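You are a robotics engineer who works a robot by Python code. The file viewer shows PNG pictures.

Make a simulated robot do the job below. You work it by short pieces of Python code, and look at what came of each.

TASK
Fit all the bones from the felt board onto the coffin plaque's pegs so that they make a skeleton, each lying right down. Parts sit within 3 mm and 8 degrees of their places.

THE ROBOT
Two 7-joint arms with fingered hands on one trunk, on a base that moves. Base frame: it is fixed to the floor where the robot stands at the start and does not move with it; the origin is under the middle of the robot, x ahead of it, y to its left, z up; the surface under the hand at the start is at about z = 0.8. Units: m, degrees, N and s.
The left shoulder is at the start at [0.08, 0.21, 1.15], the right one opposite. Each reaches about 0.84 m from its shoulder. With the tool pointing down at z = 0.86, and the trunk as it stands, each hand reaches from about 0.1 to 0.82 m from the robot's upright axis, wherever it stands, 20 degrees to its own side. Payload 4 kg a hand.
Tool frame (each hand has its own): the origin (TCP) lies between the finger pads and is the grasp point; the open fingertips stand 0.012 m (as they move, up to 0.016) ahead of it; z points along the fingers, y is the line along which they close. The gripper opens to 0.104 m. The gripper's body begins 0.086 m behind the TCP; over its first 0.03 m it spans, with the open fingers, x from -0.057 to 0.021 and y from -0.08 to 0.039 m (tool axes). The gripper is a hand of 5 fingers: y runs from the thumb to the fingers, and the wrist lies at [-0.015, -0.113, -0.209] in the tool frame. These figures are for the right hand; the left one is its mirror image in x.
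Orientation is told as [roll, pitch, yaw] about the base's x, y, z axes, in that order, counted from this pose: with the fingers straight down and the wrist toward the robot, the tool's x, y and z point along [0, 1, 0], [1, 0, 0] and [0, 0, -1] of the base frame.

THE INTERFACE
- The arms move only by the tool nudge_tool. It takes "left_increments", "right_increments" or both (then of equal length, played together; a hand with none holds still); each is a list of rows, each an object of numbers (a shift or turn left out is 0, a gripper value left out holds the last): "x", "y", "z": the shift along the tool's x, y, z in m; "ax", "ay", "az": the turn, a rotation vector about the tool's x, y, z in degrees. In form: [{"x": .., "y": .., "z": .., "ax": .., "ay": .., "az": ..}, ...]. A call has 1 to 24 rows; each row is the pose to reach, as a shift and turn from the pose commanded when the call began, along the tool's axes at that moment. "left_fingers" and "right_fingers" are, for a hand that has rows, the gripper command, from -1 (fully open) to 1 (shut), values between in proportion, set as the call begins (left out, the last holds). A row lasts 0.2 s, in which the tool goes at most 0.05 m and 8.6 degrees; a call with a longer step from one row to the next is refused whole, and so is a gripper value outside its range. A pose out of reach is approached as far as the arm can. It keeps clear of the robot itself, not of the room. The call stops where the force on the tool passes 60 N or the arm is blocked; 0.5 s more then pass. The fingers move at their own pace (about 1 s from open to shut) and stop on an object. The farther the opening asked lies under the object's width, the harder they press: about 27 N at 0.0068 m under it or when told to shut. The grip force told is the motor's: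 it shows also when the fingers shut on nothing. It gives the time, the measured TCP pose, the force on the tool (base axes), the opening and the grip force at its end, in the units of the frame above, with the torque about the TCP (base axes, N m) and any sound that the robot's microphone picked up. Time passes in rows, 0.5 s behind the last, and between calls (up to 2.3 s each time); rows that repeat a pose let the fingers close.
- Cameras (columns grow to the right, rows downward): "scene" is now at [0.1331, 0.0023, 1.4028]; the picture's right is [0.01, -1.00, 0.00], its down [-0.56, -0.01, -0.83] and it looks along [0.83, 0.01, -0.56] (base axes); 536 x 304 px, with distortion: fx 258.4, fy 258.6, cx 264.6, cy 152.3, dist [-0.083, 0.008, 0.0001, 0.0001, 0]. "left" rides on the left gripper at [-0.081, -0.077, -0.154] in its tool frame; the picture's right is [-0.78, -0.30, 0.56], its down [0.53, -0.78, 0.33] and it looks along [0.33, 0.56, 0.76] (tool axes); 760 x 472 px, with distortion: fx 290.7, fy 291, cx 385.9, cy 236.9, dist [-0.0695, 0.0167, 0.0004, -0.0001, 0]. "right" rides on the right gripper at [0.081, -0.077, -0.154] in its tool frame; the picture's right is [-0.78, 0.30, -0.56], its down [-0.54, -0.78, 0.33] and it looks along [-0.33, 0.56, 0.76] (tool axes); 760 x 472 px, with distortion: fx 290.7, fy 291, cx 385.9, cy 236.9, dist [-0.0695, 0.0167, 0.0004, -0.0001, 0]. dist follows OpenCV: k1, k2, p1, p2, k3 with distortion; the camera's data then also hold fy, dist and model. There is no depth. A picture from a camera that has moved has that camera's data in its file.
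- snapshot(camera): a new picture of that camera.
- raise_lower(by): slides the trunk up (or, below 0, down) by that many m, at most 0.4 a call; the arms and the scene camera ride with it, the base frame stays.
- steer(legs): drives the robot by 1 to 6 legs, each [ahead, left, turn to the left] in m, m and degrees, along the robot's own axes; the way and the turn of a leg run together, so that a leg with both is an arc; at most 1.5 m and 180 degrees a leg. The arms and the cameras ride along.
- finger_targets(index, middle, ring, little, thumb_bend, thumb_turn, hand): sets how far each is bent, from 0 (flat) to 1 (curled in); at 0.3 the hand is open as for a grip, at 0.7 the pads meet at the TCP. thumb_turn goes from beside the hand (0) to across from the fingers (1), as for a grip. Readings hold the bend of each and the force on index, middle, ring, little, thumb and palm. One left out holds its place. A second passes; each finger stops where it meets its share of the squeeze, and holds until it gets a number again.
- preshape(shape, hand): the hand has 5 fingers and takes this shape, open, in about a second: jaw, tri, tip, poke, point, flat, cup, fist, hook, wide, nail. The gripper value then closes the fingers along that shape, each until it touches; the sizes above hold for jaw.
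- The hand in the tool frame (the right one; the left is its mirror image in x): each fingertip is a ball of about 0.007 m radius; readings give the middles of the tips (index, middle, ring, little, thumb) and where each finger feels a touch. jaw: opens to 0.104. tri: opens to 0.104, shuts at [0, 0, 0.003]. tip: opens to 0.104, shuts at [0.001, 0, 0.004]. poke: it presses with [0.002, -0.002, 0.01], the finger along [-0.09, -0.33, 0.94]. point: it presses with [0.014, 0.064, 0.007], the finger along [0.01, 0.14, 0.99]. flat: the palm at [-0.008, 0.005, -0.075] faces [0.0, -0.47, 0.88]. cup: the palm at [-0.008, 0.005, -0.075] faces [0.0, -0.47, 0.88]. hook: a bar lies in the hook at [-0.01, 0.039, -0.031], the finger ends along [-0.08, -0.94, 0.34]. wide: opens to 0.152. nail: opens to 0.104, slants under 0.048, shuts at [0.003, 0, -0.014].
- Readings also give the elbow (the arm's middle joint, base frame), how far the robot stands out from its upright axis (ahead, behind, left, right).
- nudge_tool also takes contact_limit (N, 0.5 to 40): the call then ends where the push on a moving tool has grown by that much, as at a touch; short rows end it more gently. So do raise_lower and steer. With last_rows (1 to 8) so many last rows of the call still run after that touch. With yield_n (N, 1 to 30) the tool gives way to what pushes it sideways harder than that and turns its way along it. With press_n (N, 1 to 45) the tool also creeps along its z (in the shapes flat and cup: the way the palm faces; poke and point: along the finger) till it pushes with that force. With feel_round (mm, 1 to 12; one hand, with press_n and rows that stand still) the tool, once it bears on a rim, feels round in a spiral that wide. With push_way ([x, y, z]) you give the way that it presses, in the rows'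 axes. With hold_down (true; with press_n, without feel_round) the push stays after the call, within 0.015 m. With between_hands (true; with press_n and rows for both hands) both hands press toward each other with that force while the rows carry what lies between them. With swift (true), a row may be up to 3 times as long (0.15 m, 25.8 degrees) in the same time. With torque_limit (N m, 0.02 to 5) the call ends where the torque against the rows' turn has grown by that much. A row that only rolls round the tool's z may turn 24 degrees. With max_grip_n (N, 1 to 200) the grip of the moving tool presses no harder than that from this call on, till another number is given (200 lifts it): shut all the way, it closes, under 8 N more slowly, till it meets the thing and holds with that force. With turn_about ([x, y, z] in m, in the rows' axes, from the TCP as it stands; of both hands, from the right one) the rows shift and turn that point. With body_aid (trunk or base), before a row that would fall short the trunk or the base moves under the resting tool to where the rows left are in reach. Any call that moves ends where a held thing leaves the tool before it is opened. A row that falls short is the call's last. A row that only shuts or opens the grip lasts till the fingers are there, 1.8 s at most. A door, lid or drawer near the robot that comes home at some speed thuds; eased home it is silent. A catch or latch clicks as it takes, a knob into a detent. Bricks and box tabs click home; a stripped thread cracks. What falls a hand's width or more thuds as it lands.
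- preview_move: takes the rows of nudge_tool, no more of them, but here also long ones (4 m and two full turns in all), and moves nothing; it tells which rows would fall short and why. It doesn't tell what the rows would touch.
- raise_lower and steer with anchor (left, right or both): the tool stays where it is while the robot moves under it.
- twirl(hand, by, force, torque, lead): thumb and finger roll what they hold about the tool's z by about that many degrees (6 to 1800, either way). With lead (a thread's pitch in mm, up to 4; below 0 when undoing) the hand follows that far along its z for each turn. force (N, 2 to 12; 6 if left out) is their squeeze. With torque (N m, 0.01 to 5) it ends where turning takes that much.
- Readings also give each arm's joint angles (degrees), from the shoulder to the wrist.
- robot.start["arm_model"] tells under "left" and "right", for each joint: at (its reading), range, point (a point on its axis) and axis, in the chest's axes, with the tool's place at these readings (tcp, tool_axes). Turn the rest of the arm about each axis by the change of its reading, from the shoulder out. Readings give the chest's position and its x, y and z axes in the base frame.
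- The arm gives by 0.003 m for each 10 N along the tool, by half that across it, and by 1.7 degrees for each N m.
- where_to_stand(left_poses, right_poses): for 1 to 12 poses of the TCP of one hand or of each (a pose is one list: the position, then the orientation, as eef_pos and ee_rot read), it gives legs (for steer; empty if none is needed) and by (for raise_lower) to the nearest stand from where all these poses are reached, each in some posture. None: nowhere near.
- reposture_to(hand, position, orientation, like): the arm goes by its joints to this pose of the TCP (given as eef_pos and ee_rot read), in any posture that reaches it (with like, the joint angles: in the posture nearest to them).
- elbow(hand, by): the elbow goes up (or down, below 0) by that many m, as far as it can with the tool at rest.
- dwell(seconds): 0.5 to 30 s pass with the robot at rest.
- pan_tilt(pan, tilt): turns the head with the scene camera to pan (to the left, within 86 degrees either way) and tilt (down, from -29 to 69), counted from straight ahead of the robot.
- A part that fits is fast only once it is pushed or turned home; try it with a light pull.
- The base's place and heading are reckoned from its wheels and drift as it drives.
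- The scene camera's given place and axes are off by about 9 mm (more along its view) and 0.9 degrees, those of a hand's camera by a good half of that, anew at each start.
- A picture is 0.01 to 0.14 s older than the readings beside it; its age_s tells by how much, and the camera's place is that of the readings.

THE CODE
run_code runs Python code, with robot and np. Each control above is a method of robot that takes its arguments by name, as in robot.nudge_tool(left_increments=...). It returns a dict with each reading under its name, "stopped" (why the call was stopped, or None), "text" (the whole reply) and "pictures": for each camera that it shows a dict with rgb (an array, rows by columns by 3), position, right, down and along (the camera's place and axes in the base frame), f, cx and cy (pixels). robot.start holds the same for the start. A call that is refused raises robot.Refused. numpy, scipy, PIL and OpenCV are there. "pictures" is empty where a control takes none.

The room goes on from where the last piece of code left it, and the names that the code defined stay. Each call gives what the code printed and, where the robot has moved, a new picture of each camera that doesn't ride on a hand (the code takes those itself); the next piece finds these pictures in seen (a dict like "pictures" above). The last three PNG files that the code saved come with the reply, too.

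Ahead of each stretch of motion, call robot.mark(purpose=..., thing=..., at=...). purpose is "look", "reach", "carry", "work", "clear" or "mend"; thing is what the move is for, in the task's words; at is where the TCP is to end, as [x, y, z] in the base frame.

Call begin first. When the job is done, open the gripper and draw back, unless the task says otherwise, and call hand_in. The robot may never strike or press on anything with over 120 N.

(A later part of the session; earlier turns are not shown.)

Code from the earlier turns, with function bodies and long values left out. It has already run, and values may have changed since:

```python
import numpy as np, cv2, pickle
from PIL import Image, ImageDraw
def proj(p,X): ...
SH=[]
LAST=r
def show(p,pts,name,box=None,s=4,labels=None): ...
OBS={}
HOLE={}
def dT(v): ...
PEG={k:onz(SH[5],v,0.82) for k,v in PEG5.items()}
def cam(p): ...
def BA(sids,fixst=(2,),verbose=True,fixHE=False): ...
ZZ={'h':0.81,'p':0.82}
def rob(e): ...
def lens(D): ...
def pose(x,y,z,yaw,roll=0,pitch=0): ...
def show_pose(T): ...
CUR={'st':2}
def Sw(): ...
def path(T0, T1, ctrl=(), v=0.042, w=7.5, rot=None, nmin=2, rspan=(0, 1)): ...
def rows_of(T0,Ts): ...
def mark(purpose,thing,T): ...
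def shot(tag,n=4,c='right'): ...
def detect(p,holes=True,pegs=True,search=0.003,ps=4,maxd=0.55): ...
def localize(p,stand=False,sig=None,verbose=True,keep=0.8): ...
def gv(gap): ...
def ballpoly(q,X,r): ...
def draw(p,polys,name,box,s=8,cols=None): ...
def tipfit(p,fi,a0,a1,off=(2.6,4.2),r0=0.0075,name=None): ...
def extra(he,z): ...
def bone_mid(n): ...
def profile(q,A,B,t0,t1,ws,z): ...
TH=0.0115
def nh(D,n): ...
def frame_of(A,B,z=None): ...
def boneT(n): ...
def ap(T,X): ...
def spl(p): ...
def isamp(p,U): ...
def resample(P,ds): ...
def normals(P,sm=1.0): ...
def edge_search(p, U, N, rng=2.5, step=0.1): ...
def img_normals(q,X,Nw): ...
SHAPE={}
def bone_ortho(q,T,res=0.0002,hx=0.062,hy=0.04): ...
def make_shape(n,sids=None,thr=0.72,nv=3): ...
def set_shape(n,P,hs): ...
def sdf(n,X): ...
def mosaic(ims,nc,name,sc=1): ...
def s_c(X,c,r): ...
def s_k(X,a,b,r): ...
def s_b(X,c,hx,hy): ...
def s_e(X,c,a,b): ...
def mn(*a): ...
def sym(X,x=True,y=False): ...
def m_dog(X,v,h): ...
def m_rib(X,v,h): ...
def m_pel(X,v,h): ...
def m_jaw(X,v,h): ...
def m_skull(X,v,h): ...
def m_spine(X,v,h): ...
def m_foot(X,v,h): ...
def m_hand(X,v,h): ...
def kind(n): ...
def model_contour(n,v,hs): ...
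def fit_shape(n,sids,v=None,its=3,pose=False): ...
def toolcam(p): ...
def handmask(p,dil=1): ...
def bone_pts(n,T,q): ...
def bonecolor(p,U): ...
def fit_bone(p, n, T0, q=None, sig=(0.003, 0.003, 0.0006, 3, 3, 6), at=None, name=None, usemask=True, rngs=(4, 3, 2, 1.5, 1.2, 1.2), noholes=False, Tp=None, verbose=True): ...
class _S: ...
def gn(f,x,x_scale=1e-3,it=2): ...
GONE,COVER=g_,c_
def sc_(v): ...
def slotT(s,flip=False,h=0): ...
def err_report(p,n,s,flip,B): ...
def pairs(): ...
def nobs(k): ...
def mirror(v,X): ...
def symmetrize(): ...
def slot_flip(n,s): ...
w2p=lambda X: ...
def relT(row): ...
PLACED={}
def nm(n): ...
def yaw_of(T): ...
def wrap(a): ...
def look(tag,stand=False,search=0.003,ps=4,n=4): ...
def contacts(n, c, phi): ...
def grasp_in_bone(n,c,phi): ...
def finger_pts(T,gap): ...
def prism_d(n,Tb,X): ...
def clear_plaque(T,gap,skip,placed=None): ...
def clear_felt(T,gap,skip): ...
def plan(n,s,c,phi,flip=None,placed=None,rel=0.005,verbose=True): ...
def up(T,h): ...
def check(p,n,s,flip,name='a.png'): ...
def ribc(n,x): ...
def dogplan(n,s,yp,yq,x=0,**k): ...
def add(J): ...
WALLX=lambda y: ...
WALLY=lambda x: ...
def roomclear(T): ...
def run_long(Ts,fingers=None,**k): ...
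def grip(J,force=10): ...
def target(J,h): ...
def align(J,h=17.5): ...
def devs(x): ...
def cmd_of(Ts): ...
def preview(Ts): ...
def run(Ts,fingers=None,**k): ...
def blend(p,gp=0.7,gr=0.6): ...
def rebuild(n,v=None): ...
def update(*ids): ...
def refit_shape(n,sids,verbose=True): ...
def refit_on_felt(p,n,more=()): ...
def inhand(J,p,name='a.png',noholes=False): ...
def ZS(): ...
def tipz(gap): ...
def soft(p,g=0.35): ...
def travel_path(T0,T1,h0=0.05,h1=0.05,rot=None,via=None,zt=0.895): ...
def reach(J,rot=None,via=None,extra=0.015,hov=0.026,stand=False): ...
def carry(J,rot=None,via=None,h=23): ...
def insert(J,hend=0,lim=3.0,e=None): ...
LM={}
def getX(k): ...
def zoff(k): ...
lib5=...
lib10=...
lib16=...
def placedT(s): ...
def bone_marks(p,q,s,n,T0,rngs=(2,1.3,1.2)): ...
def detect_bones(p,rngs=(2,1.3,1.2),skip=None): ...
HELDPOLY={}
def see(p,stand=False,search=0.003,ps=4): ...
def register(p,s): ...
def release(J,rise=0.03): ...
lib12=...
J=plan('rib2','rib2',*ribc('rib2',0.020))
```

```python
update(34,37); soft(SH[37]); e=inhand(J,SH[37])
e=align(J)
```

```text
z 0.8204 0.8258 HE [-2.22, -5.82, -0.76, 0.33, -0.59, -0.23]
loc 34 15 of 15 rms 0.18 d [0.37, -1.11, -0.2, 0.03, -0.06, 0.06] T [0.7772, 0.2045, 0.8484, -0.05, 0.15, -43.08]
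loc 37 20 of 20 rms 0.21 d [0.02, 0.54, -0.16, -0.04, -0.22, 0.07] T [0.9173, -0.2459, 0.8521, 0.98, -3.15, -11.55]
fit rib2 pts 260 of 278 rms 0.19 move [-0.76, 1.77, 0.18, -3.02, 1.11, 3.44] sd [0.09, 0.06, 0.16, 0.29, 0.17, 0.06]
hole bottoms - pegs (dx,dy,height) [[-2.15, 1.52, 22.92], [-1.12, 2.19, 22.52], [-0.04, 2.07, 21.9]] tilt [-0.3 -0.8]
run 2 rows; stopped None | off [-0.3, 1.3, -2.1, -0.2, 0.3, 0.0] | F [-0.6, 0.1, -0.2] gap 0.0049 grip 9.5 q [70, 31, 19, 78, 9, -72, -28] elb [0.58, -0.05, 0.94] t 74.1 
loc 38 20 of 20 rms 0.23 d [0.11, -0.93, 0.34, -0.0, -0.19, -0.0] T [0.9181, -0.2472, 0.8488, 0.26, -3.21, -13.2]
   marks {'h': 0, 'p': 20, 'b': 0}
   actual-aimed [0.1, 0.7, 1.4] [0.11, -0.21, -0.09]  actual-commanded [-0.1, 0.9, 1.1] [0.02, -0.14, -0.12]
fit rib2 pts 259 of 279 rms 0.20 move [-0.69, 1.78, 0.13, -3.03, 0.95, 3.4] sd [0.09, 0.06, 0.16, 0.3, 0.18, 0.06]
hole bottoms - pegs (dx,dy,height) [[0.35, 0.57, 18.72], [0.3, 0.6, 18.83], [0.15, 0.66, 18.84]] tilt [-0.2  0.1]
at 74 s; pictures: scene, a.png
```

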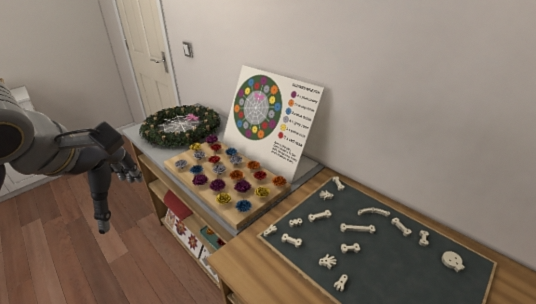

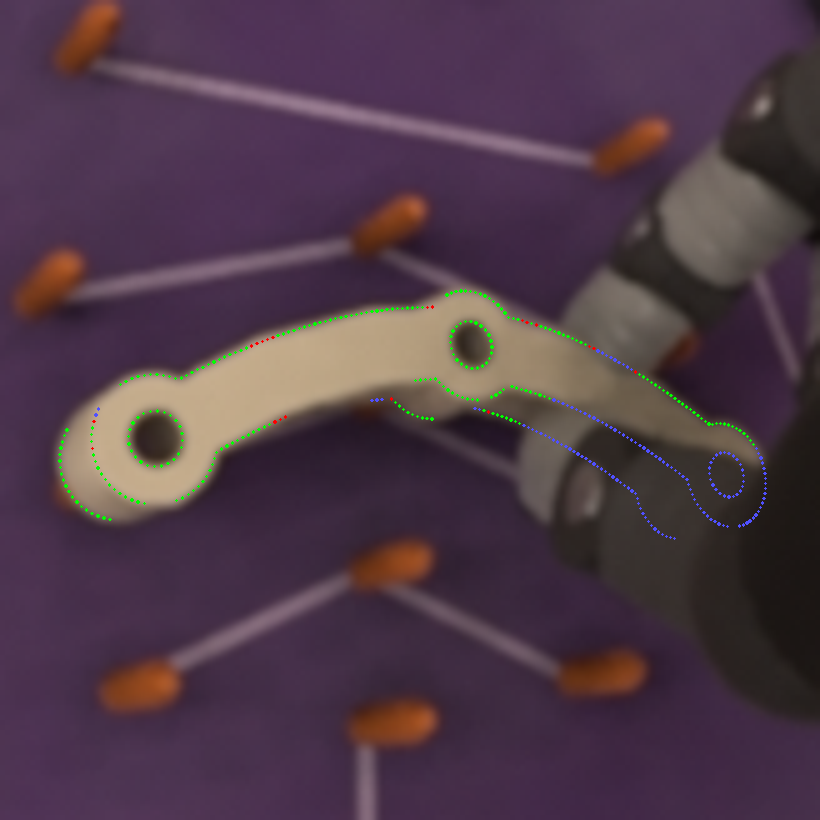

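```python
e=insert(J,e=e); Image.open('a.png').save('b.png')
if not LAST['stopped'] and e[:,2].max()<3.5 and np.abs(e[:,:2]).max()<1.2: p=release(J)
```

```text
end height 0.2
run 11 rows; stopped None | off [-1.2, 0.1, -1.0, -0.2, 0.1, -0.1] | F [-0.3, 0.9, -0.4] gap 0.0049 grip 10.1 q [70, 30, 19, 76, 10, -69, -30] elb [0.58, -0.04, 0.94] t 76.4 
[9.9, 0.0, 0.1, 0.0, 10.5, 0.0]
loc 39 17 of 18 rms 0.21 d [-0.18, 0.59, -0.54, -0.04, -0.1, 0.05] T [0.9183, -0.2485, 0.8308, 0.33, -3.21, -13.15]
   marks {'h': 0, 'p': 17, 'b': 0}
   actual-aimed [0.4, -0.8, 0.6] [0.01, -0.24, -0.08]  actual-commanded [0.4, -0.3, 1.1] [-0.01, -0.28, -0.14]
fit rib2 pts 221 of 224 rms 0.20 move [-0.95, 1.78, -0.1, -2.81, 2.38, 3.28] sd [0.09, 0.07, 0.17, 0.34, 0.17, 0.07]
hole bottoms - pegs (dx,dy,height) [[0.63, -0.32, 1.98], [0.57, -0.3, 1.15], [0.4, -0.21, 0.07]] tilt [-0.2 -1.5]
run 5 rows; stopped None | off [0.2, -0.9, 1.5, -0.1, 0.1, -0.0] | F [-0.8, 0.6, 0.3] gap 0.0139 grip 0.1 q [70, 32, 19, 79, 9, -74, -28] elb [0.59, -0.05, 0.95] t 78.5 
loc 40 20 of 21 rms 0.20 d [-0.8, 0.36, -0.36, -0.06, -0.19, 0.07] T [0.918, -0.2479, 0.8595, 0.22, -3.23, -13.2]
   marks {'h': 0, 'p': 20, 'b': 0}
   actual-aimed [-0.2, 0.4, -1.1] [-0.1, -0.09, -0.08]  actual-commanded [-0.1, 0.3, -0.5] [-0.11, -0.21, -0.15]
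fit rib2 pts 242 of 243 rms 0.19 move [0.42, 0.49, -0.74, 0.1, -0.73, -0.02] sd [0.12, 0.1, 0.35, 0.39, 0.31, 0.1]
hole bottoms - pegs (dx,dy,height) [[0.62, -0.53, -1.24], [0.65, -0.46, -0.72], [0.58, -0.4, -0.24]] tilt [-0.2  0.7]
at 79 s; pictures: scene, b.png, a.png
```

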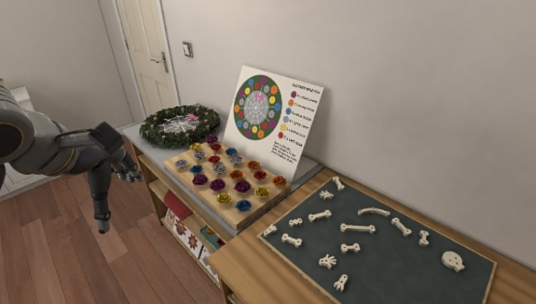

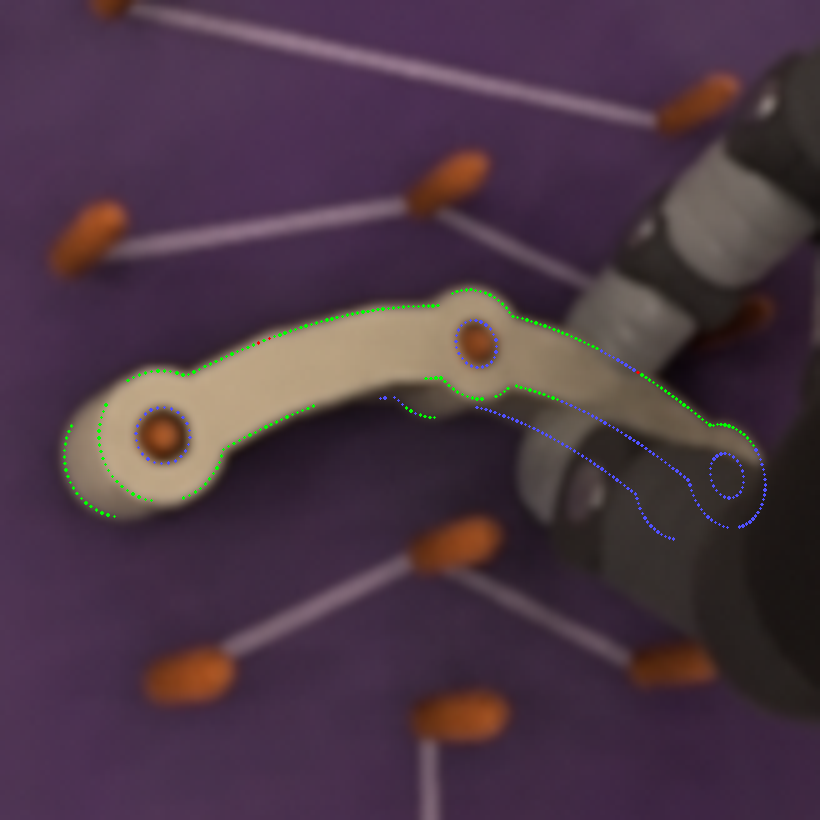

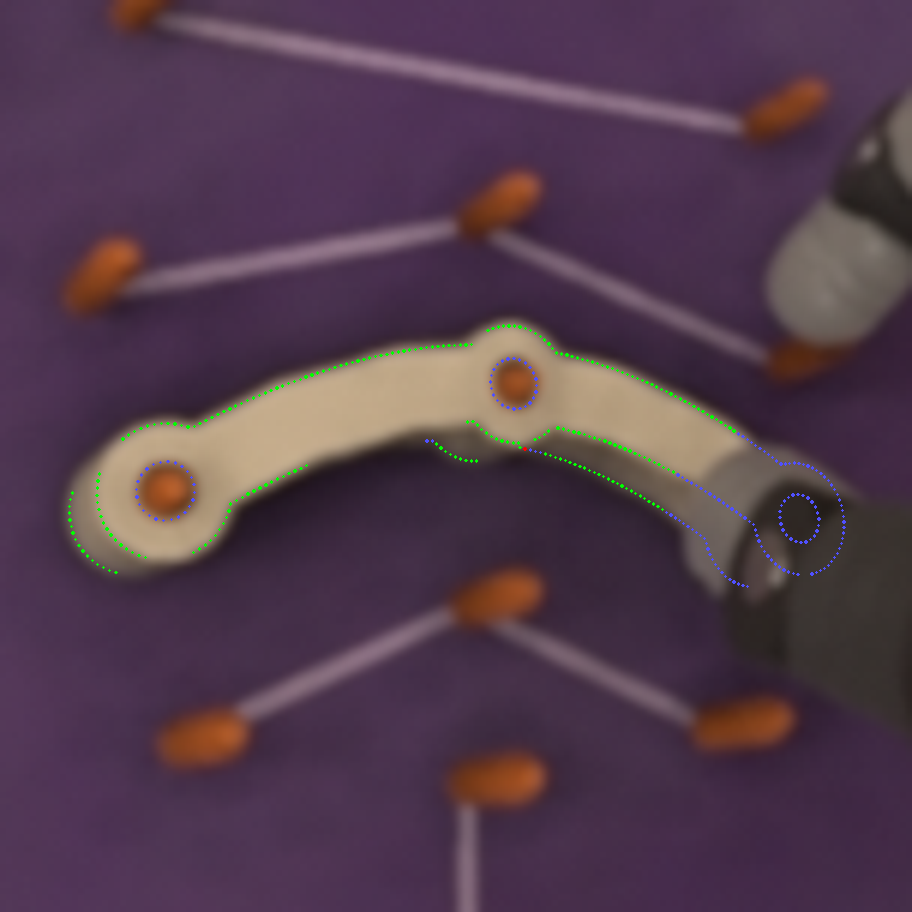

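```python
J=plan('rib3','rib3',(0,0),0)
p=reach(J,extra=0.013); Image.open('a.png').save('b.png'); p=grip(J)
```

```text
rib3 -> rib3 w 77.6 contact angles [0.0, 0.0] pick [0.755 0.084] -18 place [ 0.882 -0.234] -79 felt (59.9, 'jaw') plaque (11.0, 'rib2') hmin 0 com off [ 7.7 -0.6]
run 11 rows; stopped None | off [-0.8, 0.5, 0.2, -0.0, 0.1, 0.0] | F [0.1, 0.3, 0.8] gap 0.092 grip 0.1 q [27, -6, -8, 121, -26, -87, 40] elb [0.41, -0.02, 0.92] t 81.8 
loc 41 10 of 10 rms 0.22 d [0.25, -0.03, 0.08, 0.02, 0.02, 0.07] T [0.7559, 0.0833, 0.8475, 0.14, -0.06, -17.76]
   marks {'h': 8, 'p': 2, 'b': 0}
   actual-aimed [0.4, -0.4, 0.0] [0.12, -0.1, -0.07]  actual-commanded [0.4, -0.4, 0.0] [0.12, -0.1, -0.07]
shape rib3 [6.84, 4.47, -0.21] hole r 2.99 shift [-0.02, 0.04] -0.06
fit rib3 pts 375 of 384 rms 0.16 move [0.2, -0.22, -0.45, -0.77, 0.02, 0.02] sd [0.08, 0.1, 0.25, 0.27, 0.21, 0.11]
run 4 rows; stopped None | off [0.5, 0.3, -0.4, 0.0, -0.0, -0.0] | F [-0.7, 0.2, -0.6] gap 0.092 grip 0.0 q [27, -8, -7, 117, -27, -81, 43] elb [0.39, -0.02, 0.92] t 83.1 
loc 42 6 of 6 rms 0.22 d [0.04, 0.96, -0.49, -0.02, 0.09, 0.05] T [0.7566, 0.0841, 0.8216, 0.12, -0.05, -17.76]
   marks {'h': 4, 'p': 2, 'b': 0}
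   actual-aimed [1.1, 0.3, 0.2] [0.1, -0.08, -0.03]  actual-commanded [1.2, 0.2, 0.2] [0.15, -0.12, -0.05]
run 3 rows; stopped None | off [0.2, -0.8, -0.2, 0.0, 0.0, -0.0] | F [-0.7, -0.3, 0.1] gap 0.0752 grip 10.0 q [27, -8, -7, 117, -27, -81, 43] elb [0.4, -0.03, 0.92] t 85.0 
[9.1, 0.1, 0.1, 0.0, 9.3, 0.1] [0.0006, 0.0399, 0.0043] [-0.0002, -0.047, 0.0036] [[0.0009, 0.0369, 0.0042], None, None, None, [-0.0001, -0.0423, 0.0018]]
loc 43 6 of 6 rms 0.20 d [-0.08, -0.03, 0.2, -0.03, 0.04, 0.05] T [0.7562, 0.0843, 0.8215, 0.15, -0.06, -17.75]
   marks {'h': 4, 'p': 2, 'b': 0}
   actual-aimed [-0.1, 0.3, -0.1] [0.07, -0.05, 0.0]  actual-commanded [0.6, 0.5, 0.0] [0.17, -0.14, -0.04]
fit rib3 pts 353 of 370 rms 0.20 move [-1.38, 0.31, -0.3, -1.29, 0.07, 1.07] sd [0.09, 0.09, 0.18, 0.23, 0.17, 0.1]
at 85 s; pictures: scene, b.png, a.png
```

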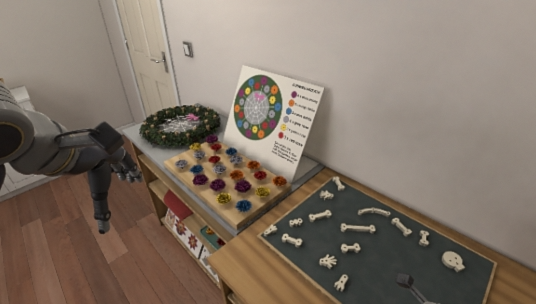

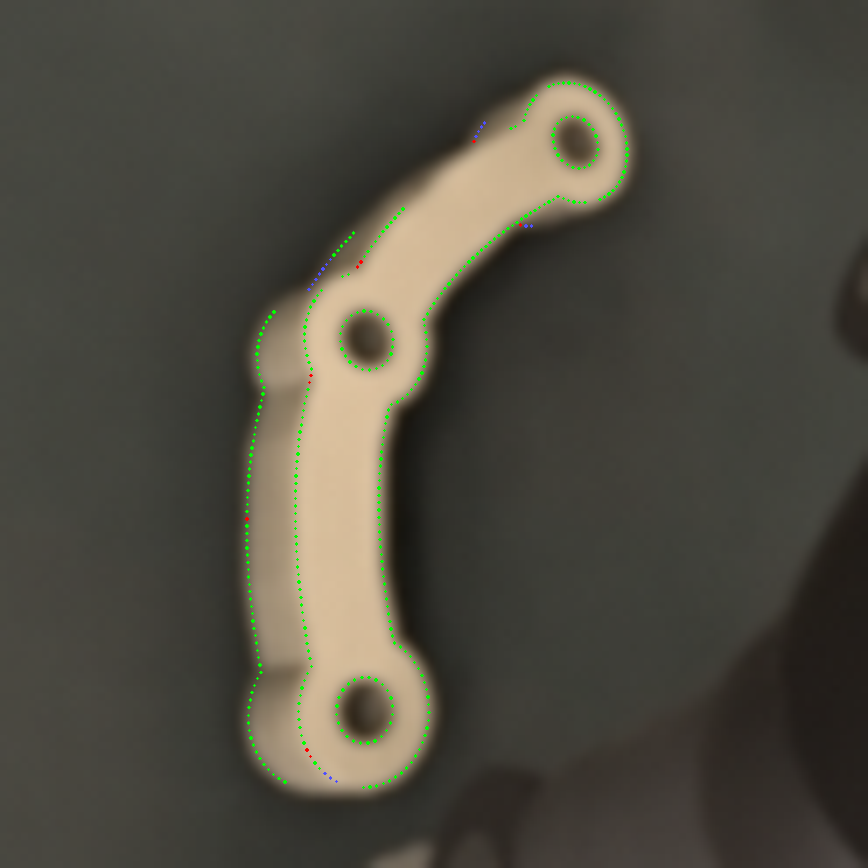

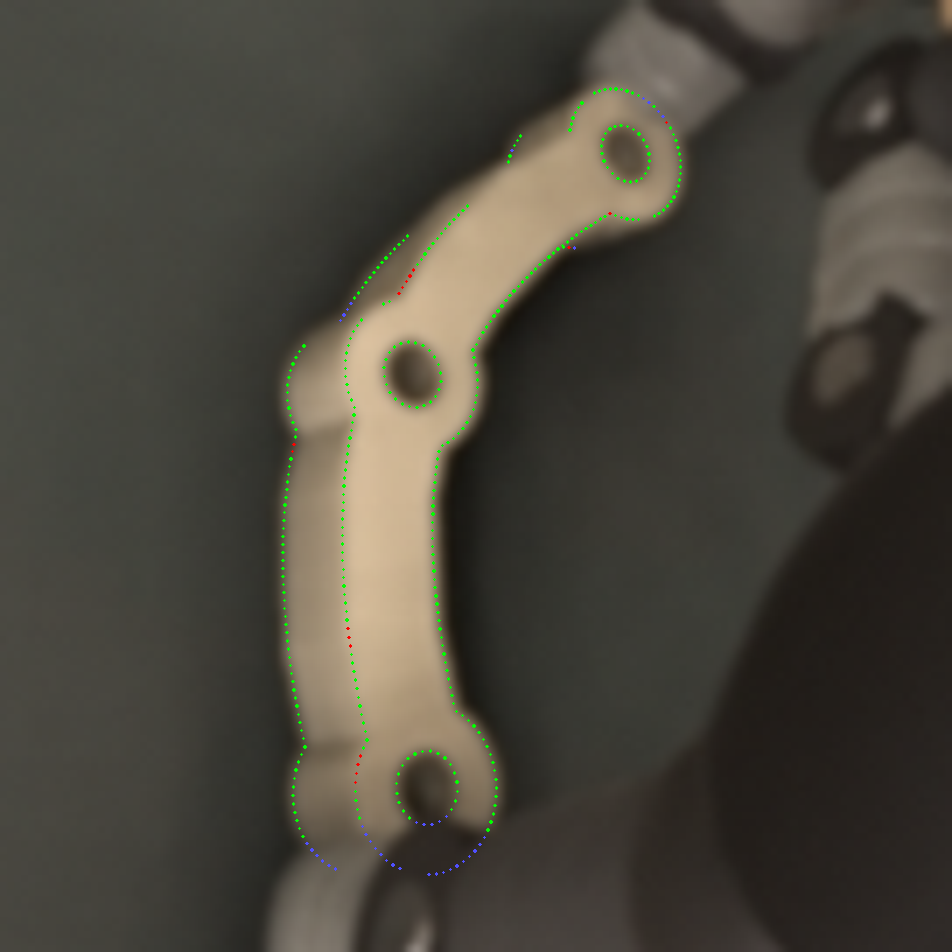

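```python
lib17=r'''
def release(J,rise=0.03):
    cc=(J['G']@dT([0.0007,-0.0006,0,0,0,0]))[:3,3]; oy=ap(J['B'],cc)[1]+0.0003; print('pinch middle off by',round(oy*1000,1))
    gap=J['w']+J['rel']+0.0006; sh=0
    if abs(oy)>0.0008:
        if J.get('tight'): sh=np.clip(oy,-0.0015,0.0015)
        else: gap+=2*abs(oy)
    T0=CUR['T']@dT([0,sh,0,0,0,0]); T1=up(T0,rise); mark('clear',nm(J['n']),T1); CUR['held']=None
    r=run([T0]+path(T0,T1,v=0.014),fingers=gv(gap))
    COVER.add(J['s']); p=look('released '+J['s']); check(p,J['n'],J['s'],J['flip']); register(p,J['s']); return p
def place(J,hend=0,tol=1.4,**k):
    e=carry(J,**k)
    assert np.abs(e[:,:2]).max()<8 and e[:,2].min()>17.5,'hover off'
    return finish(J,hend,tol)
def finish(J,hend=0,tol=1.4):
    e=align(J)
    assert np.abs(e[:,:2]).max()<tol and FITINFO[1].sum()>100,'not aligned'
    e=insert(J,hend,e=e); Image.open('a.png').save('b.png')
    assert e[:,2].max()<hend+3.5 and np.abs(e[:,:2]).max()<1.3,'not down'
    return release(J)
'''
open('lib17.py','w').write(lib17); exec(lib17)
p=place(J)
```

```text
run 12 rows; stopped None | off [0.9, -1.1, 0.5, 0.0, 0.2, 0.1] | F [-0.1, 0.4, 0.1] gap 0.0748 grip 10.0 q [56, 31, 14, 80, -37, -87, 54] elb [0.59, -0.02, 0.94] t 88.3 
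loc 44 19 of 19 rms 0.25 d [-0.54, 0.32, -0.36, -0.02, 0.03, -0.01] T [0.8835, -0.2345, 0.8533, 1.65, -0.12, -80.6]
   marks {'h': 0, 'p': 16, 'b': 3}
   actual-aimed [0.6, 1.0, -0.2] [0.03, -0.2, -0.02]  actual-commanded [0.6, 1.0, -0.2] [0.03, -0.2, -0.02]
fit rib3 pts 296 of 316 rms 0.20 move [-1.49, 0.74, -0.06, -1.28, 0.19, 1.22] sd [0.1, 0.09, 0.19, 0.25, 0.2, 0.12]
hole bottoms - pegs (dx,dy,height) [[0.97, 1.14, 23.13], [0.89, 1.17, 23.12], [1.11, 1.19, 23.01]] tilt [-0.2 -0.1]
run 2 rows; stopped None | off [-1.3, -0.3, -0.0, -0.2, -0.2, -0.1] | F [-0.5, 0.5, -0.1] gap 0.0748 grip 9.9 q [56, 30, 14, 80, -38, -86, 54] elb [0.59, -0.02, 0.94] t 89.2 
loc 45 19 of 19 rms 0.25 d [0.51, 0.59, 0.15, -0.09, 0.0, 0.03] T [0.8823, -0.2354, 0.8468, 1.25, -0.46, -80.58]
   marks {'h': 0, 'p': 16, 'b': 3}
   actual-aimed [-0.1, 0.2, -0.9] [-0.26, 0.14, 0.14]  actual-commanded [0.0, 0.5, -1.0] [-0.24, 0.04, 0.14]
fit rib3 pts 314 of 336 rms 0.20 move [-1.43, 0.69, -0.14, -1.37, -0.01, 1.34] sd [0.09, 0.09, 0.19, 0.24, 0.19, 0.11]
hole bottoms - pegs (dx,dy,height) [[-0.36, -0.02, 16.24], [-0.38, 0.06, 16.41], [-0.08, 0.06, 16.72]] tilt [0.2 0.5]
end height 0.2
run 11 rows; stopped None | off [-0.8, 0.9, -0.4, -0.1, -0.0, 0.2] | F [0.3, 0.6, 1.0] gap 0.0759 grip 9.7 q [56, 29, 14, 78, -37, -84, 56] elb [0.58, -0.02, 0.94] t 91.9 
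[7.9, 0.0, 0.1, 0.0, 9.1, 0.0]
loc 46 19 of 19 rms 0.23 d [0.6, 0.62, -0.24, -0.04, 0.09, -0.08] T [0.8825, -0.2363, 0.8314, 1.64, -0.1, -80.98]
   marks {'h': 0, 'p': 16, 'b': 3}
   actual-aimed [-0.0, -0.7, 0.9] [-0.05, -0.13, -0.14]  actual-commanded [0.0, -0.4, 0.4] [-0.16, -0.15, -0.08]
fit rib3 pts 205 of 218 rms 0.23 move [-1.89, 0.8, -0.14, -0.12, 0.08, 1.01] sd [0.12, 0.12, 0.23, 0.35, 0.26, 0.17]
hole bottoms - pegs (dx,dy,height) [[0.48, -0.18, 1.11], [0.09, -0.35, 1.43], [-0.04, -0.25, 1.09]] tilt [-1.3 -0.2]
pinch middle off by -2.6
run 5 rows; stopped None | off [0.3, 0.4, -0.7, -0.0, -0.1, 0.2] | F [0.3, 0.4, -0.8] gap 0.0898 grip 0.1 q [56, 32, 14, 80, -38, -88, 53] elb [0.6, -0.02, 0.95] t 94.2 
loc 47 20 of 20 rms 0.24 d [0.09, 0.27, 0.24, -0.09, -0.02, -0.01] T [0.8831, -0.2365, 0.8609, 1.48, -0.17, -81.09]
   marks {'h': 0, 'p': 17, 'b': 3}
   actual-aimed [0.6, -0.5, -0.3] [-0.11, 0.1, -0.17]  actual-commanded [0.6, -0.6, -0.2] [-0.2, 0.03, -0.18]
fit rib3 pts 256 of 263 rms 0.18 move [0.32, 0.13, -0.1, 0.53, 0.03, -0.03] sd [0.09, 0.12, 0.3, 0.34, 0.27, 0.15]
hole bottoms - pegs (dx,dy,height) [[0.3, -0.28, -0.08], [0.14, -0.3, 0.03], [0.27, -0.26, -0.12]] tilt [-0.5 -0.1]
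at 94 s; pictures: scene, b.png, a.png
```

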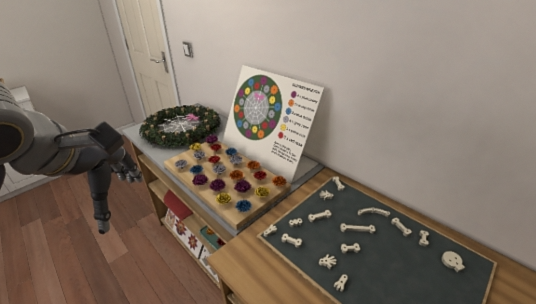

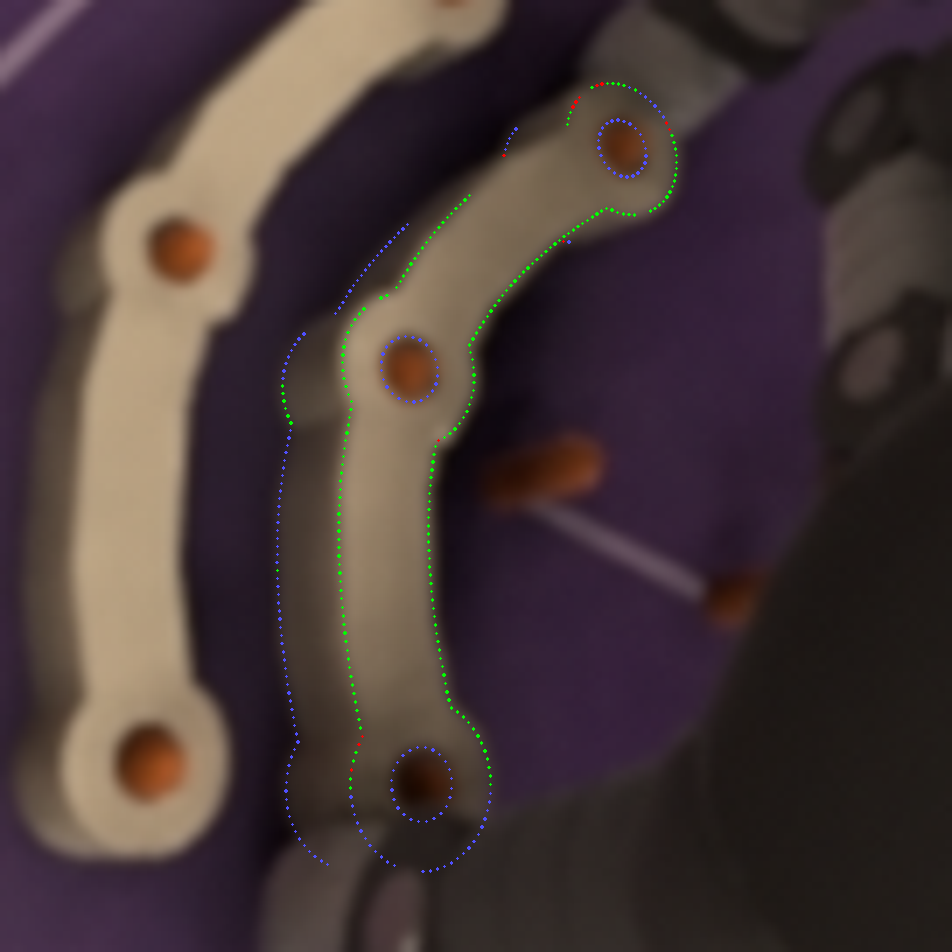

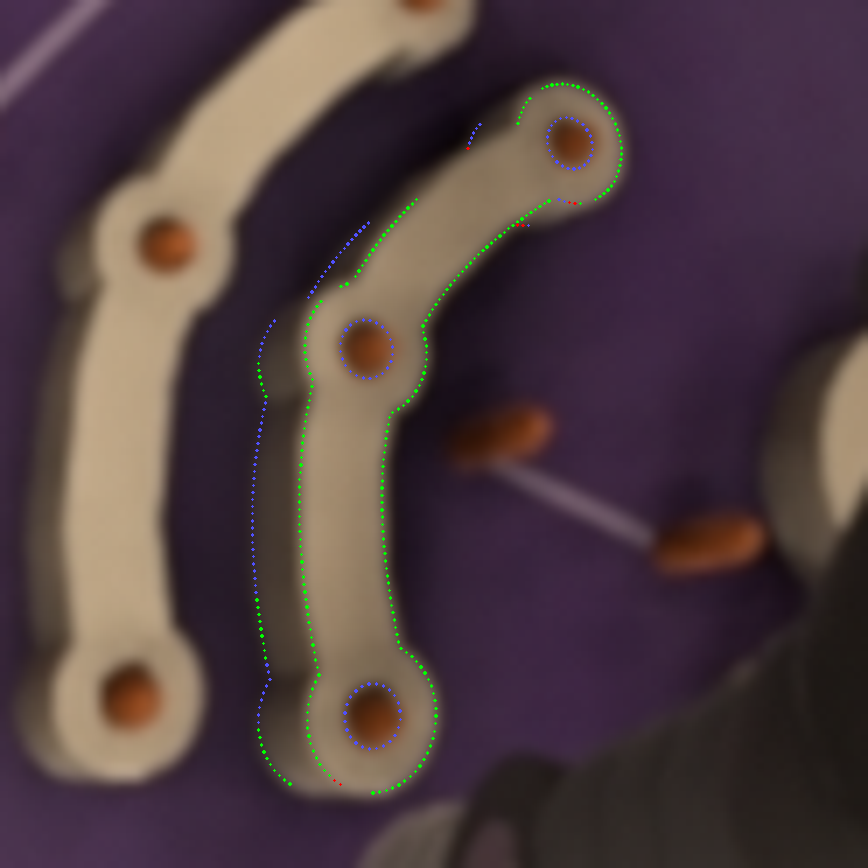

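```python
update(40,41,47)
J=plan('collar','collar',(0.0135,0),90,False)
p=reach(J); Image.open('a.png').save('b.png'); p=grip(J)
```

```text
z 0.8205 0.8259 HE [-2.24, -5.79, -0.78, 0.33, -0.58, -0.23]
loc 40 22 of 22 rms 0.17 d [-0.66, 0.35, -0.42, -0.02, -0.17, 0.08] T [0.918, -0.2478, 0.8596, 0.24, -3.18, -13.2]
loc 41 10 of 10 rms 0.19 d [0.23, -0.03, 0.07, 0.03, 0.02, 0.05] T [0.7559, 0.0833, 0.8475, 0.15, -0.05, -17.74]
loc 47 23 of 23 rms 0.16 d [0.13, 0.15, 0.21, -0.11, -0.07, -0.0] T [0.8831, -0.2364, 0.8609, 1.44, -0.19, -81.1]
collar -> collar w 10.8 contact angles [0.0, -0.0] pick [0.909 0.374] 43 place [ 0.965 -0.232] 11 felt (30.3, 'rib1') plaque (2.6, "peg('rib1', 1)") hmin 0 com off [14.2 -0.6]
run 18 rows; stopped None | off [-0.9, -0.6, -1.5, -0.1, 0.3, -0.0] | F [-0.1, -0.3, -0.1] gap 0.0248 grip 0.0 q [18, 42, -14, 61, 10, -65, -1] elb [0.62, 0.09, 0.97] t 98.8 
loc 48 14 of 14 rms 0.17 d [0.02, 0.14, 0.46, 0.03, 0.03, 0.02] T [0.909, 0.3738, 0.8482, 0.33, -0.07, 42.62]
   marks {'h': 14, 'p': 0, 'b': 0}
   actual-aimed [0.2, 0.2, 0.7] [0.28, 0.17, 0.06]  actual-commanded [0.2, 0.2, 0.7] [0.28, 0.17, 0.06]
shape collar [0.86, 4.45, 7.63, 5.35] hole r 3.02 shift [-0.1, 0.02] 0.05
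fit collar pts 414 of 419 rms 0.11 move [0.02, 0.01, -0.01, -0.08, 0.16, 0.06] sd [0.06, 0.09, 0.23, 0.22, 0.19, 0.08]
run 4 rows; stopped None | off [-0.8, -0.1, -2.0, -0.0, -0.4, -0.0] | F [-0.7, -1.1, -0.1] gap 0.0248 grip 0.0 q [18, 41, -14, 58, 10, -61, -1] elb [0.61, 0.09, 0.97] t 99.8 
loc 49 10 of 10 rms 0.20 d [0.92, -0.06, 0.24, -0.02, 0.11, -0.02] T [0.9086, 0.3742, 0.8226, -0.19, -0.01, 42.63]
   marks {'h': 10, 'p': 0, 'b': 0}
   actual-aimed [-0.2, 0.7, 1.1] [-0.13, -0.14, 0.06]  actual-commanded [-0.2, 0.7, 1.3] [-0.01, -0.07, 0.08]
run 1 rows; stopped None | off [-0.7, -1.1, 0.7, -0.1, -0.4, -0.0] | F [0.3, -0.7, -0.3] gap 0.0248 grip 0.0 q [18, 41, -14, 58, 10, -61, -1] elb [0.61, 0.08, 0.97] t 100.3 
loc 50 10 of 10 rms 0.25 d [0.2, 0.48, -0.03, 0.05, 0.13, -0.02] T [0.9085, 0.3729, 0.821, -0.19, -0.06, 42.6]
   marks {'h': 10, 'p': 0, 'b': 0}
   actual-aimed [-0.3, -0.6, -0.5] [-0.1, -0.18, 0.03]  actual-commanded [-0.4, 0.0, 0.6] [-0.11, -0.24, 0.11]
run 3 rows; stopped None | off [-0.4, -0.8, 0.2, -0.1, -0.3, -0.0] | F [0.8, 0.1, 0.5] gap 0.0067 grip 10.4 q [18, 41, -14, 58, 10, -61, -1] elb [0.62, 0.08, 0.97] t 102.2 
[9.4, 0.0, 0.0, 0.0, 9.1, 0.0] [0.0009, 0.0108, 0.003] [0.0, -0.0108, 0.0029] [[0.0013, 0.0063, 0.0038], None, None, None, [0.0003, -0.0058, 0.0025]]
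loc 51 11 of 11 rms 0.21 d [0.24, 0.53, 0.01, 0.05, 0.13, -0.04] T [0.9084, 0.373, 0.8211, -0.19, -0.05, 42.62]
   marks {'h': 11, 'p': 0, 'b': 0}
   actual-aimed [-0.2, -0.1, -0.0] [-0.05, -0.06, 0.03]  actual-commanded [-0.5, 0.1, 0.7] [-0.11, -0.22, 0.13]
fit collar pts 343 of 355 rms 0.12 move [-0.04, 0.02, 0.12, -1.77, 0.14, 2.24] sd [0.06, 0.08, 0.16, 0.22, 0.19, 0.09]
at 102 s; pictures: scene, b.png, a.png
```

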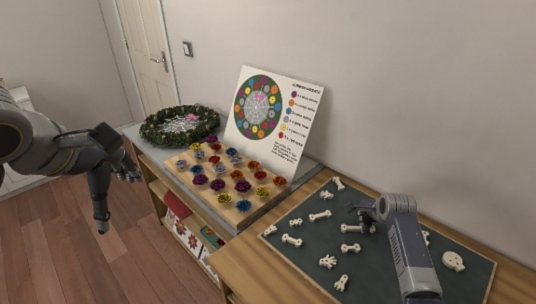

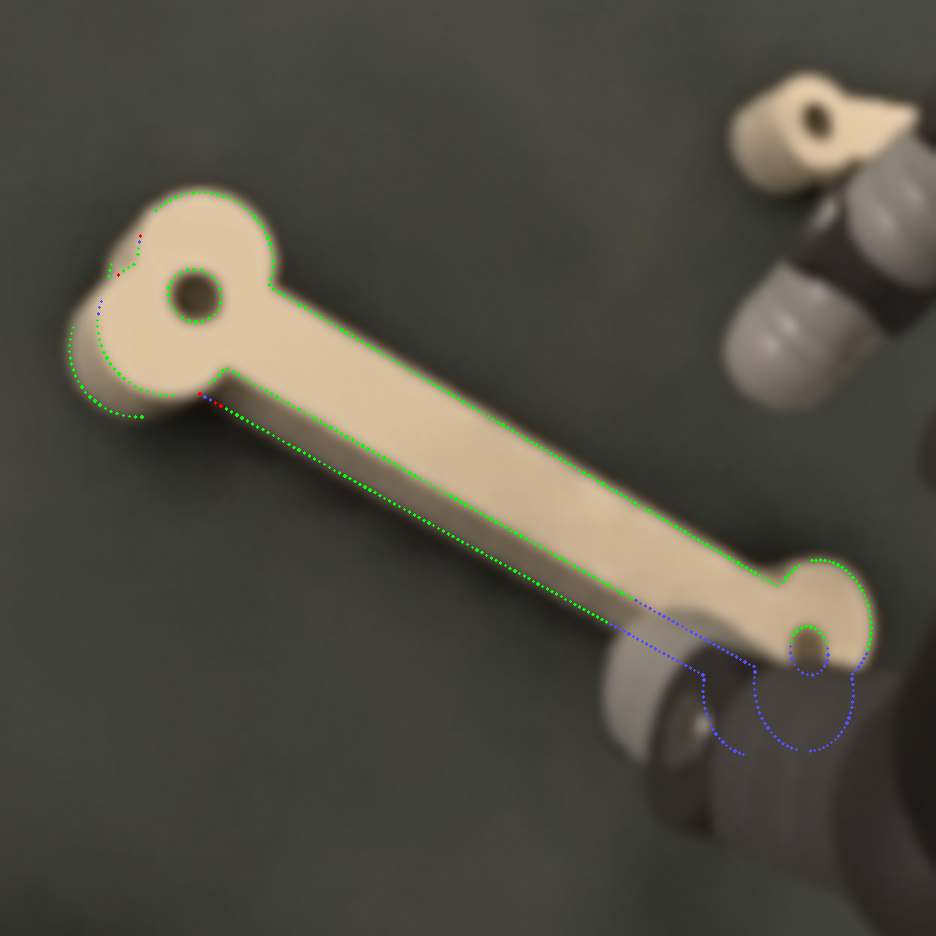

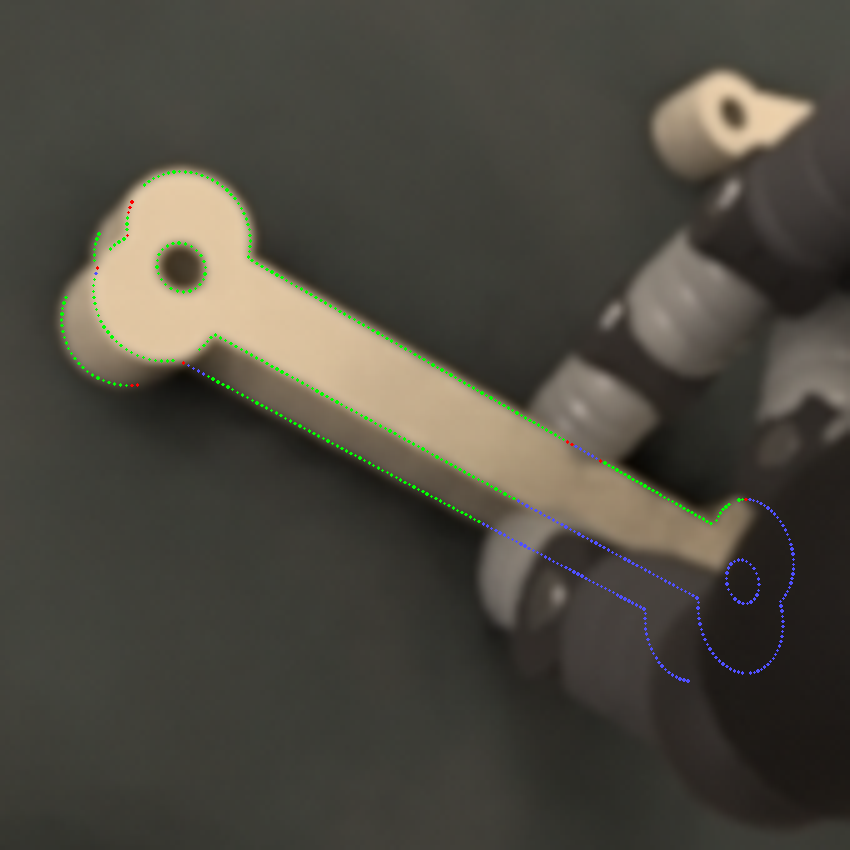

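```python
p=place(J)
```

```text
run 17 rows; stopped None | off [-0.3, -1.5, -0.9, -0.1, 0.0, -0.2] | F [0.3, 0.1, 0.2] gap 0.0067 grip 9.9 q [77, 42, 9, 62, 22, -75, -47] elb [0.62, -0.09, 0.97] t 106.6 
loc 52 18 of 18 rms 0.22 d [-0.85, -0.32, 0.15, 0.04, -0.18, -0.01] T [0.9629, -0.2328, 0.8528, -0.45, -1.88, 8.54]
   marks {'h': 0, 'p': 12, 'b': 6}
   actual-aimed [-1.2, -0.4, 0.2] [-0.13, -0.08, 0.21]  actual-commanded [-1.2, -0.4, 0.2] [-0.13, -0.08, 0.21]
fit collar pts 325 of 341 rms 0.12 move [-0.01, 0.4, 0.2, -2.93, -0.79, 1.73] sd [0.05, 0.08, 0.17, 0.23, 0.23, 0.11]
hole bottoms - pegs (dx,dy,height) [[-0.65, -0.52, 22.2], [-1.11, -0.65, 23.83]] tilt [0.9 1.2]
run 2 rows; stopped None | off [-0.4, -0.0, -0.3, 0.1, 0.0, 0.2] | F [-0.2, -0.6, 0.5] gap 0.0067 grip 10.0 q [77, 41, 10, 60, 23, -74, -48] elb [0.62, -0.09, 0.97] t 107.4 
loc 53 17 of 17 rms 0.23 d [-0.53, 0.99, 0.59, 0.0, -0.2, -0.03] T [0.9642, -0.2324, 0.8473, 0.57, -2.86, 8.6]
   marks {'h': 0, 'p': 11, 'b': 6}
   actual-aimed [0.5, 0.1, 0.3] [-0.09, 0.09, -0.22]  actual-commanded [0.2, 0.0, 0.3] [-0.16, 0.05, -0.11]
fit collar pts 329 of 349 rms 0.13 move [0.0, 0.41, 0.14, -2.9, -0.83, 1.69] sd [0.05, 0.08, 0.18, 0.23, 0.23, 0.11]
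hole bottoms - pegs (dx,dy,height) [[0.81, 0.17, 17.61], [0.43, 0.04, 17.78]] tilt [0.1 0.1]
end height 0.2
run 12 rows; stopped None | off [-1.0, -0.9, -1.6, 0.0, 0.0, 0.3] | F [1.6, 0.7, 1.7] gap 0.0084 grip 10.5 q [77, 40, 10, 59, 24, -72, -49] elb [0.61, -0.08, 0.97] t 110.2 
[10.1, 0.1, 0.0, 0.0, 9.9, 0.1]
loc 54 17 of 17 rms 0.27 d [-0.09, 0.28, 1.09, 0.01, -0.2, -0.04] T [0.9634, -0.2325, 0.83, 0.51, -2.94, 8.6]
   marks {'h': 0, 'p': 11, 'b': 6}
   actual-aimed [-0.3, 0.0, 0.2] [-0.17, -0.04, -0.27]  actual-commanded [-0.3, -0.0, 0.4] [-0.26, -0.03, -0.28]
fit collar pts 263 of 273 rms 0.12 move [-0.11, 0.54, 0.19, -1.44, -1.27, 2.0] sd [0.06, 0.09, 0.17, 0.29, 0.22, 0.1]
hole bottoms - pegs (dx,dy,height) [[0.07, 0.09, -0.17], [0.09, 0.04, 0.82]] tilt [-1.6  0.4]
pinch middle off by 1.0
run 5 rows; stopped None | off [-0.3, -1.0, -0.1, 0.0, 0.1, 0.1] | F [0.4, -0.2, 0.2] gap 0.0177 grip 0.1 q [77, 42, 10, 62, 23, -76, -47] elb [0.62, -0.09, 0.97] t 112.3 
loc 55 18 of 19 rms 0.28 d [-0.53, -0.3, 0.7, 0.09, -0.11, -0.0] T [0.9621, -0.2325, 0.8588, 0.59, -2.85, 8.59]
   marks {'h': 0, 'p': 12, 'b': 6}
   actual-aimed [-1.3, -0.0, -1.2] [0.0, 0.09, -0.11]  actual-commanded [-1.4, -0.1, -1.0] [-0.13, 0.08, -0.22]
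fit collar pts 328 of 331 rms 0.12 move [-0.34, -0.21, -0.08, 0.23, -0.19, -0.18] sd [0.06, 0.12, 0.26, 0.28, 0.21, 0.1]
hole bottoms - pegs (dx,dy,height) [[-0.09, 0.32, -0.23], [-0.35, 0.21, 0.06]] tilt [-0.3  0.1]
at 112 s; pictures: scene, b.png, a.png
```

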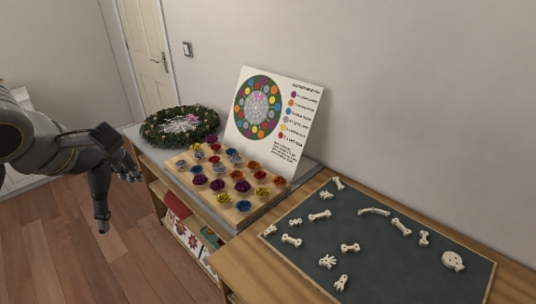

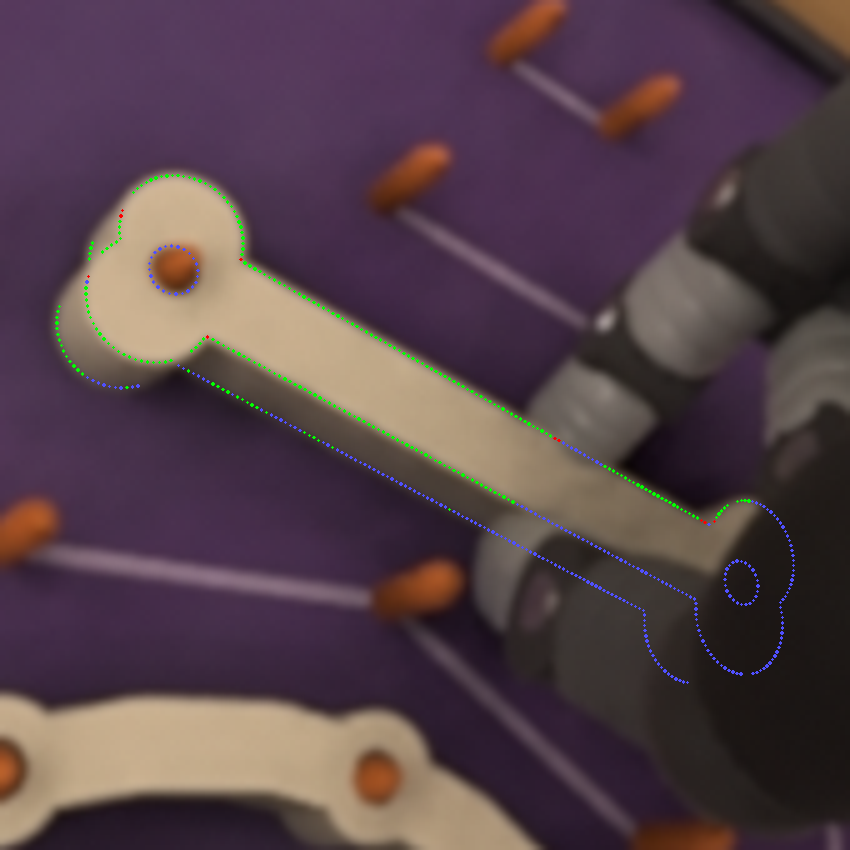

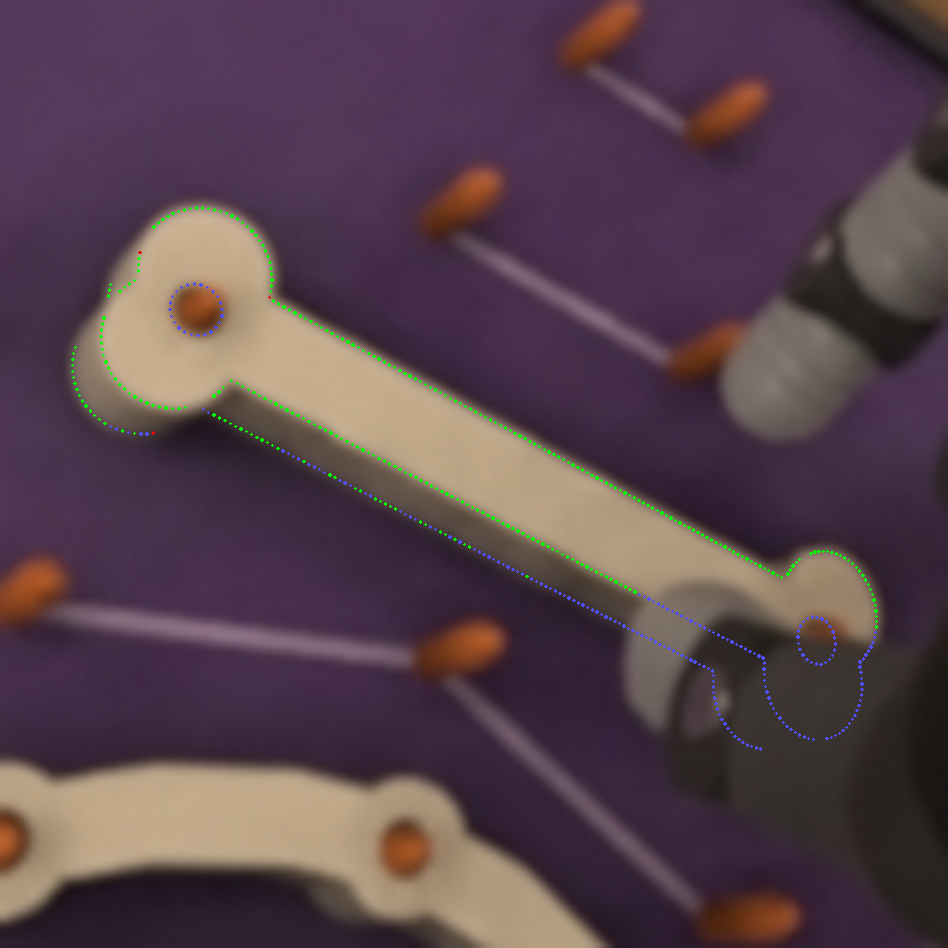

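```python
update(48,52,55)
def reachable(J):
    Tp=boneT(J['n'])@J['G']; A=travel_path(CUR['T'],up(Tp,0.026)); rot=wrap(yaw_of(J['Tq'])-yaw_of(Tp))
    Bp=travel_path(Tp,up(J['Tq'],0.023),rot=J.get('rot'))
    def thin(L,n): return [L[int(round(i))] for i in np.linspace(0,len(L)-1,n)][1:]
    Ts=thin(A,10)+[Tp]+thin(Bp,12)+[J['Tq']]
    print('   ',J['n'],'room',round(min(roomclear(T) for T in Ts),3),'|',preview(Ts)[:330])
for x in (-0.02,0.02): reachable(plan('rib1','rib1',*ribc('rib1',x),verbose=False))
reachable(plan('skull','skull',(0,0.002),25,verbose=False))
Jj=plan('jaw','jaw',(0,0),180,verbose=False); Jj['rot']=-225; print(len(travel_path(CUR['T'],up(Jj['Tp'],0.026)))); reachable(Jj)
reachable(dogplan('foreA','foreR',50,-83,verbose=False))
reachable(dogplan('humA','humR',-19,-60,verbose=False))
reachable(plan('handA','handR',(-0.002,0),90))
reachable(plan('footA','footL',(0.004,0),-90,verbose=False))
reachable(plan('footB','footR',(0.007,0),90,verbose=False))
reachable(dogplan('shinB','shinL',23,-76,verbose=False))
reachable(dogplan('spine','spine',63,-80,0.007,verbose=False))
reachable(dogplan('femB','femL',65,-85,verbose=False))
```

```text
z 0.8208 0.8261 HE [-2.2, -5.79, -0.91, 0.33, -0.6, -0.26]
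loc 48 14 of 14 rms 0.08 d [0.13, 0.11, 0.36, 0.02, 0.02, 0.01] T [0.9089, 0.3738, 0.8483, 0.32, -0.07, 42.63]
loc 52 18 of 18 rms 0.16 d [-0.64, -0.26, 0.06, -0.0, -0.16, 0.0] T [0.9629, -0.2326, 0.8529, -0.43, -1.93, 8.53]
loc 55 19 of 19 rms 0.19 d [-0.32, -0.22, 0.65, 0.06, -0.11, 0.01] T [0.9622, -0.2323, 0.8588, 0.6, -2.88, 8.57]
    rib1 room 0.062 | every row is in reach
    rib1 room 0.035 | every row is in reach
    skull room 0.062 | every row is in reach
20
    jaw room 0.058 | every row is in reach
    foreA room 0.133 | every row is in reach
    humA room 0.048 | every row is in reach
handA -> handR w 17.3 contact angles [27.3, 26.1] pick [0.725 0.383] 51 place [ 0.838 -0.33 ] -85 felt (32.1, 'footA') plaque (3.3, 'rim') hmin 0 com off [-11.6  -0.5]
    handA room 0.132 | every row is in reach
    footA room 0.162 | every row is in reach
    footB room 0.15 | every row is in reach
    shinB room 0.149 | every row is in reach
    spine room 0.14 | every row is in reach
    femB room 0.131 | every row is in reach
at 112 s; pictures: scene
```

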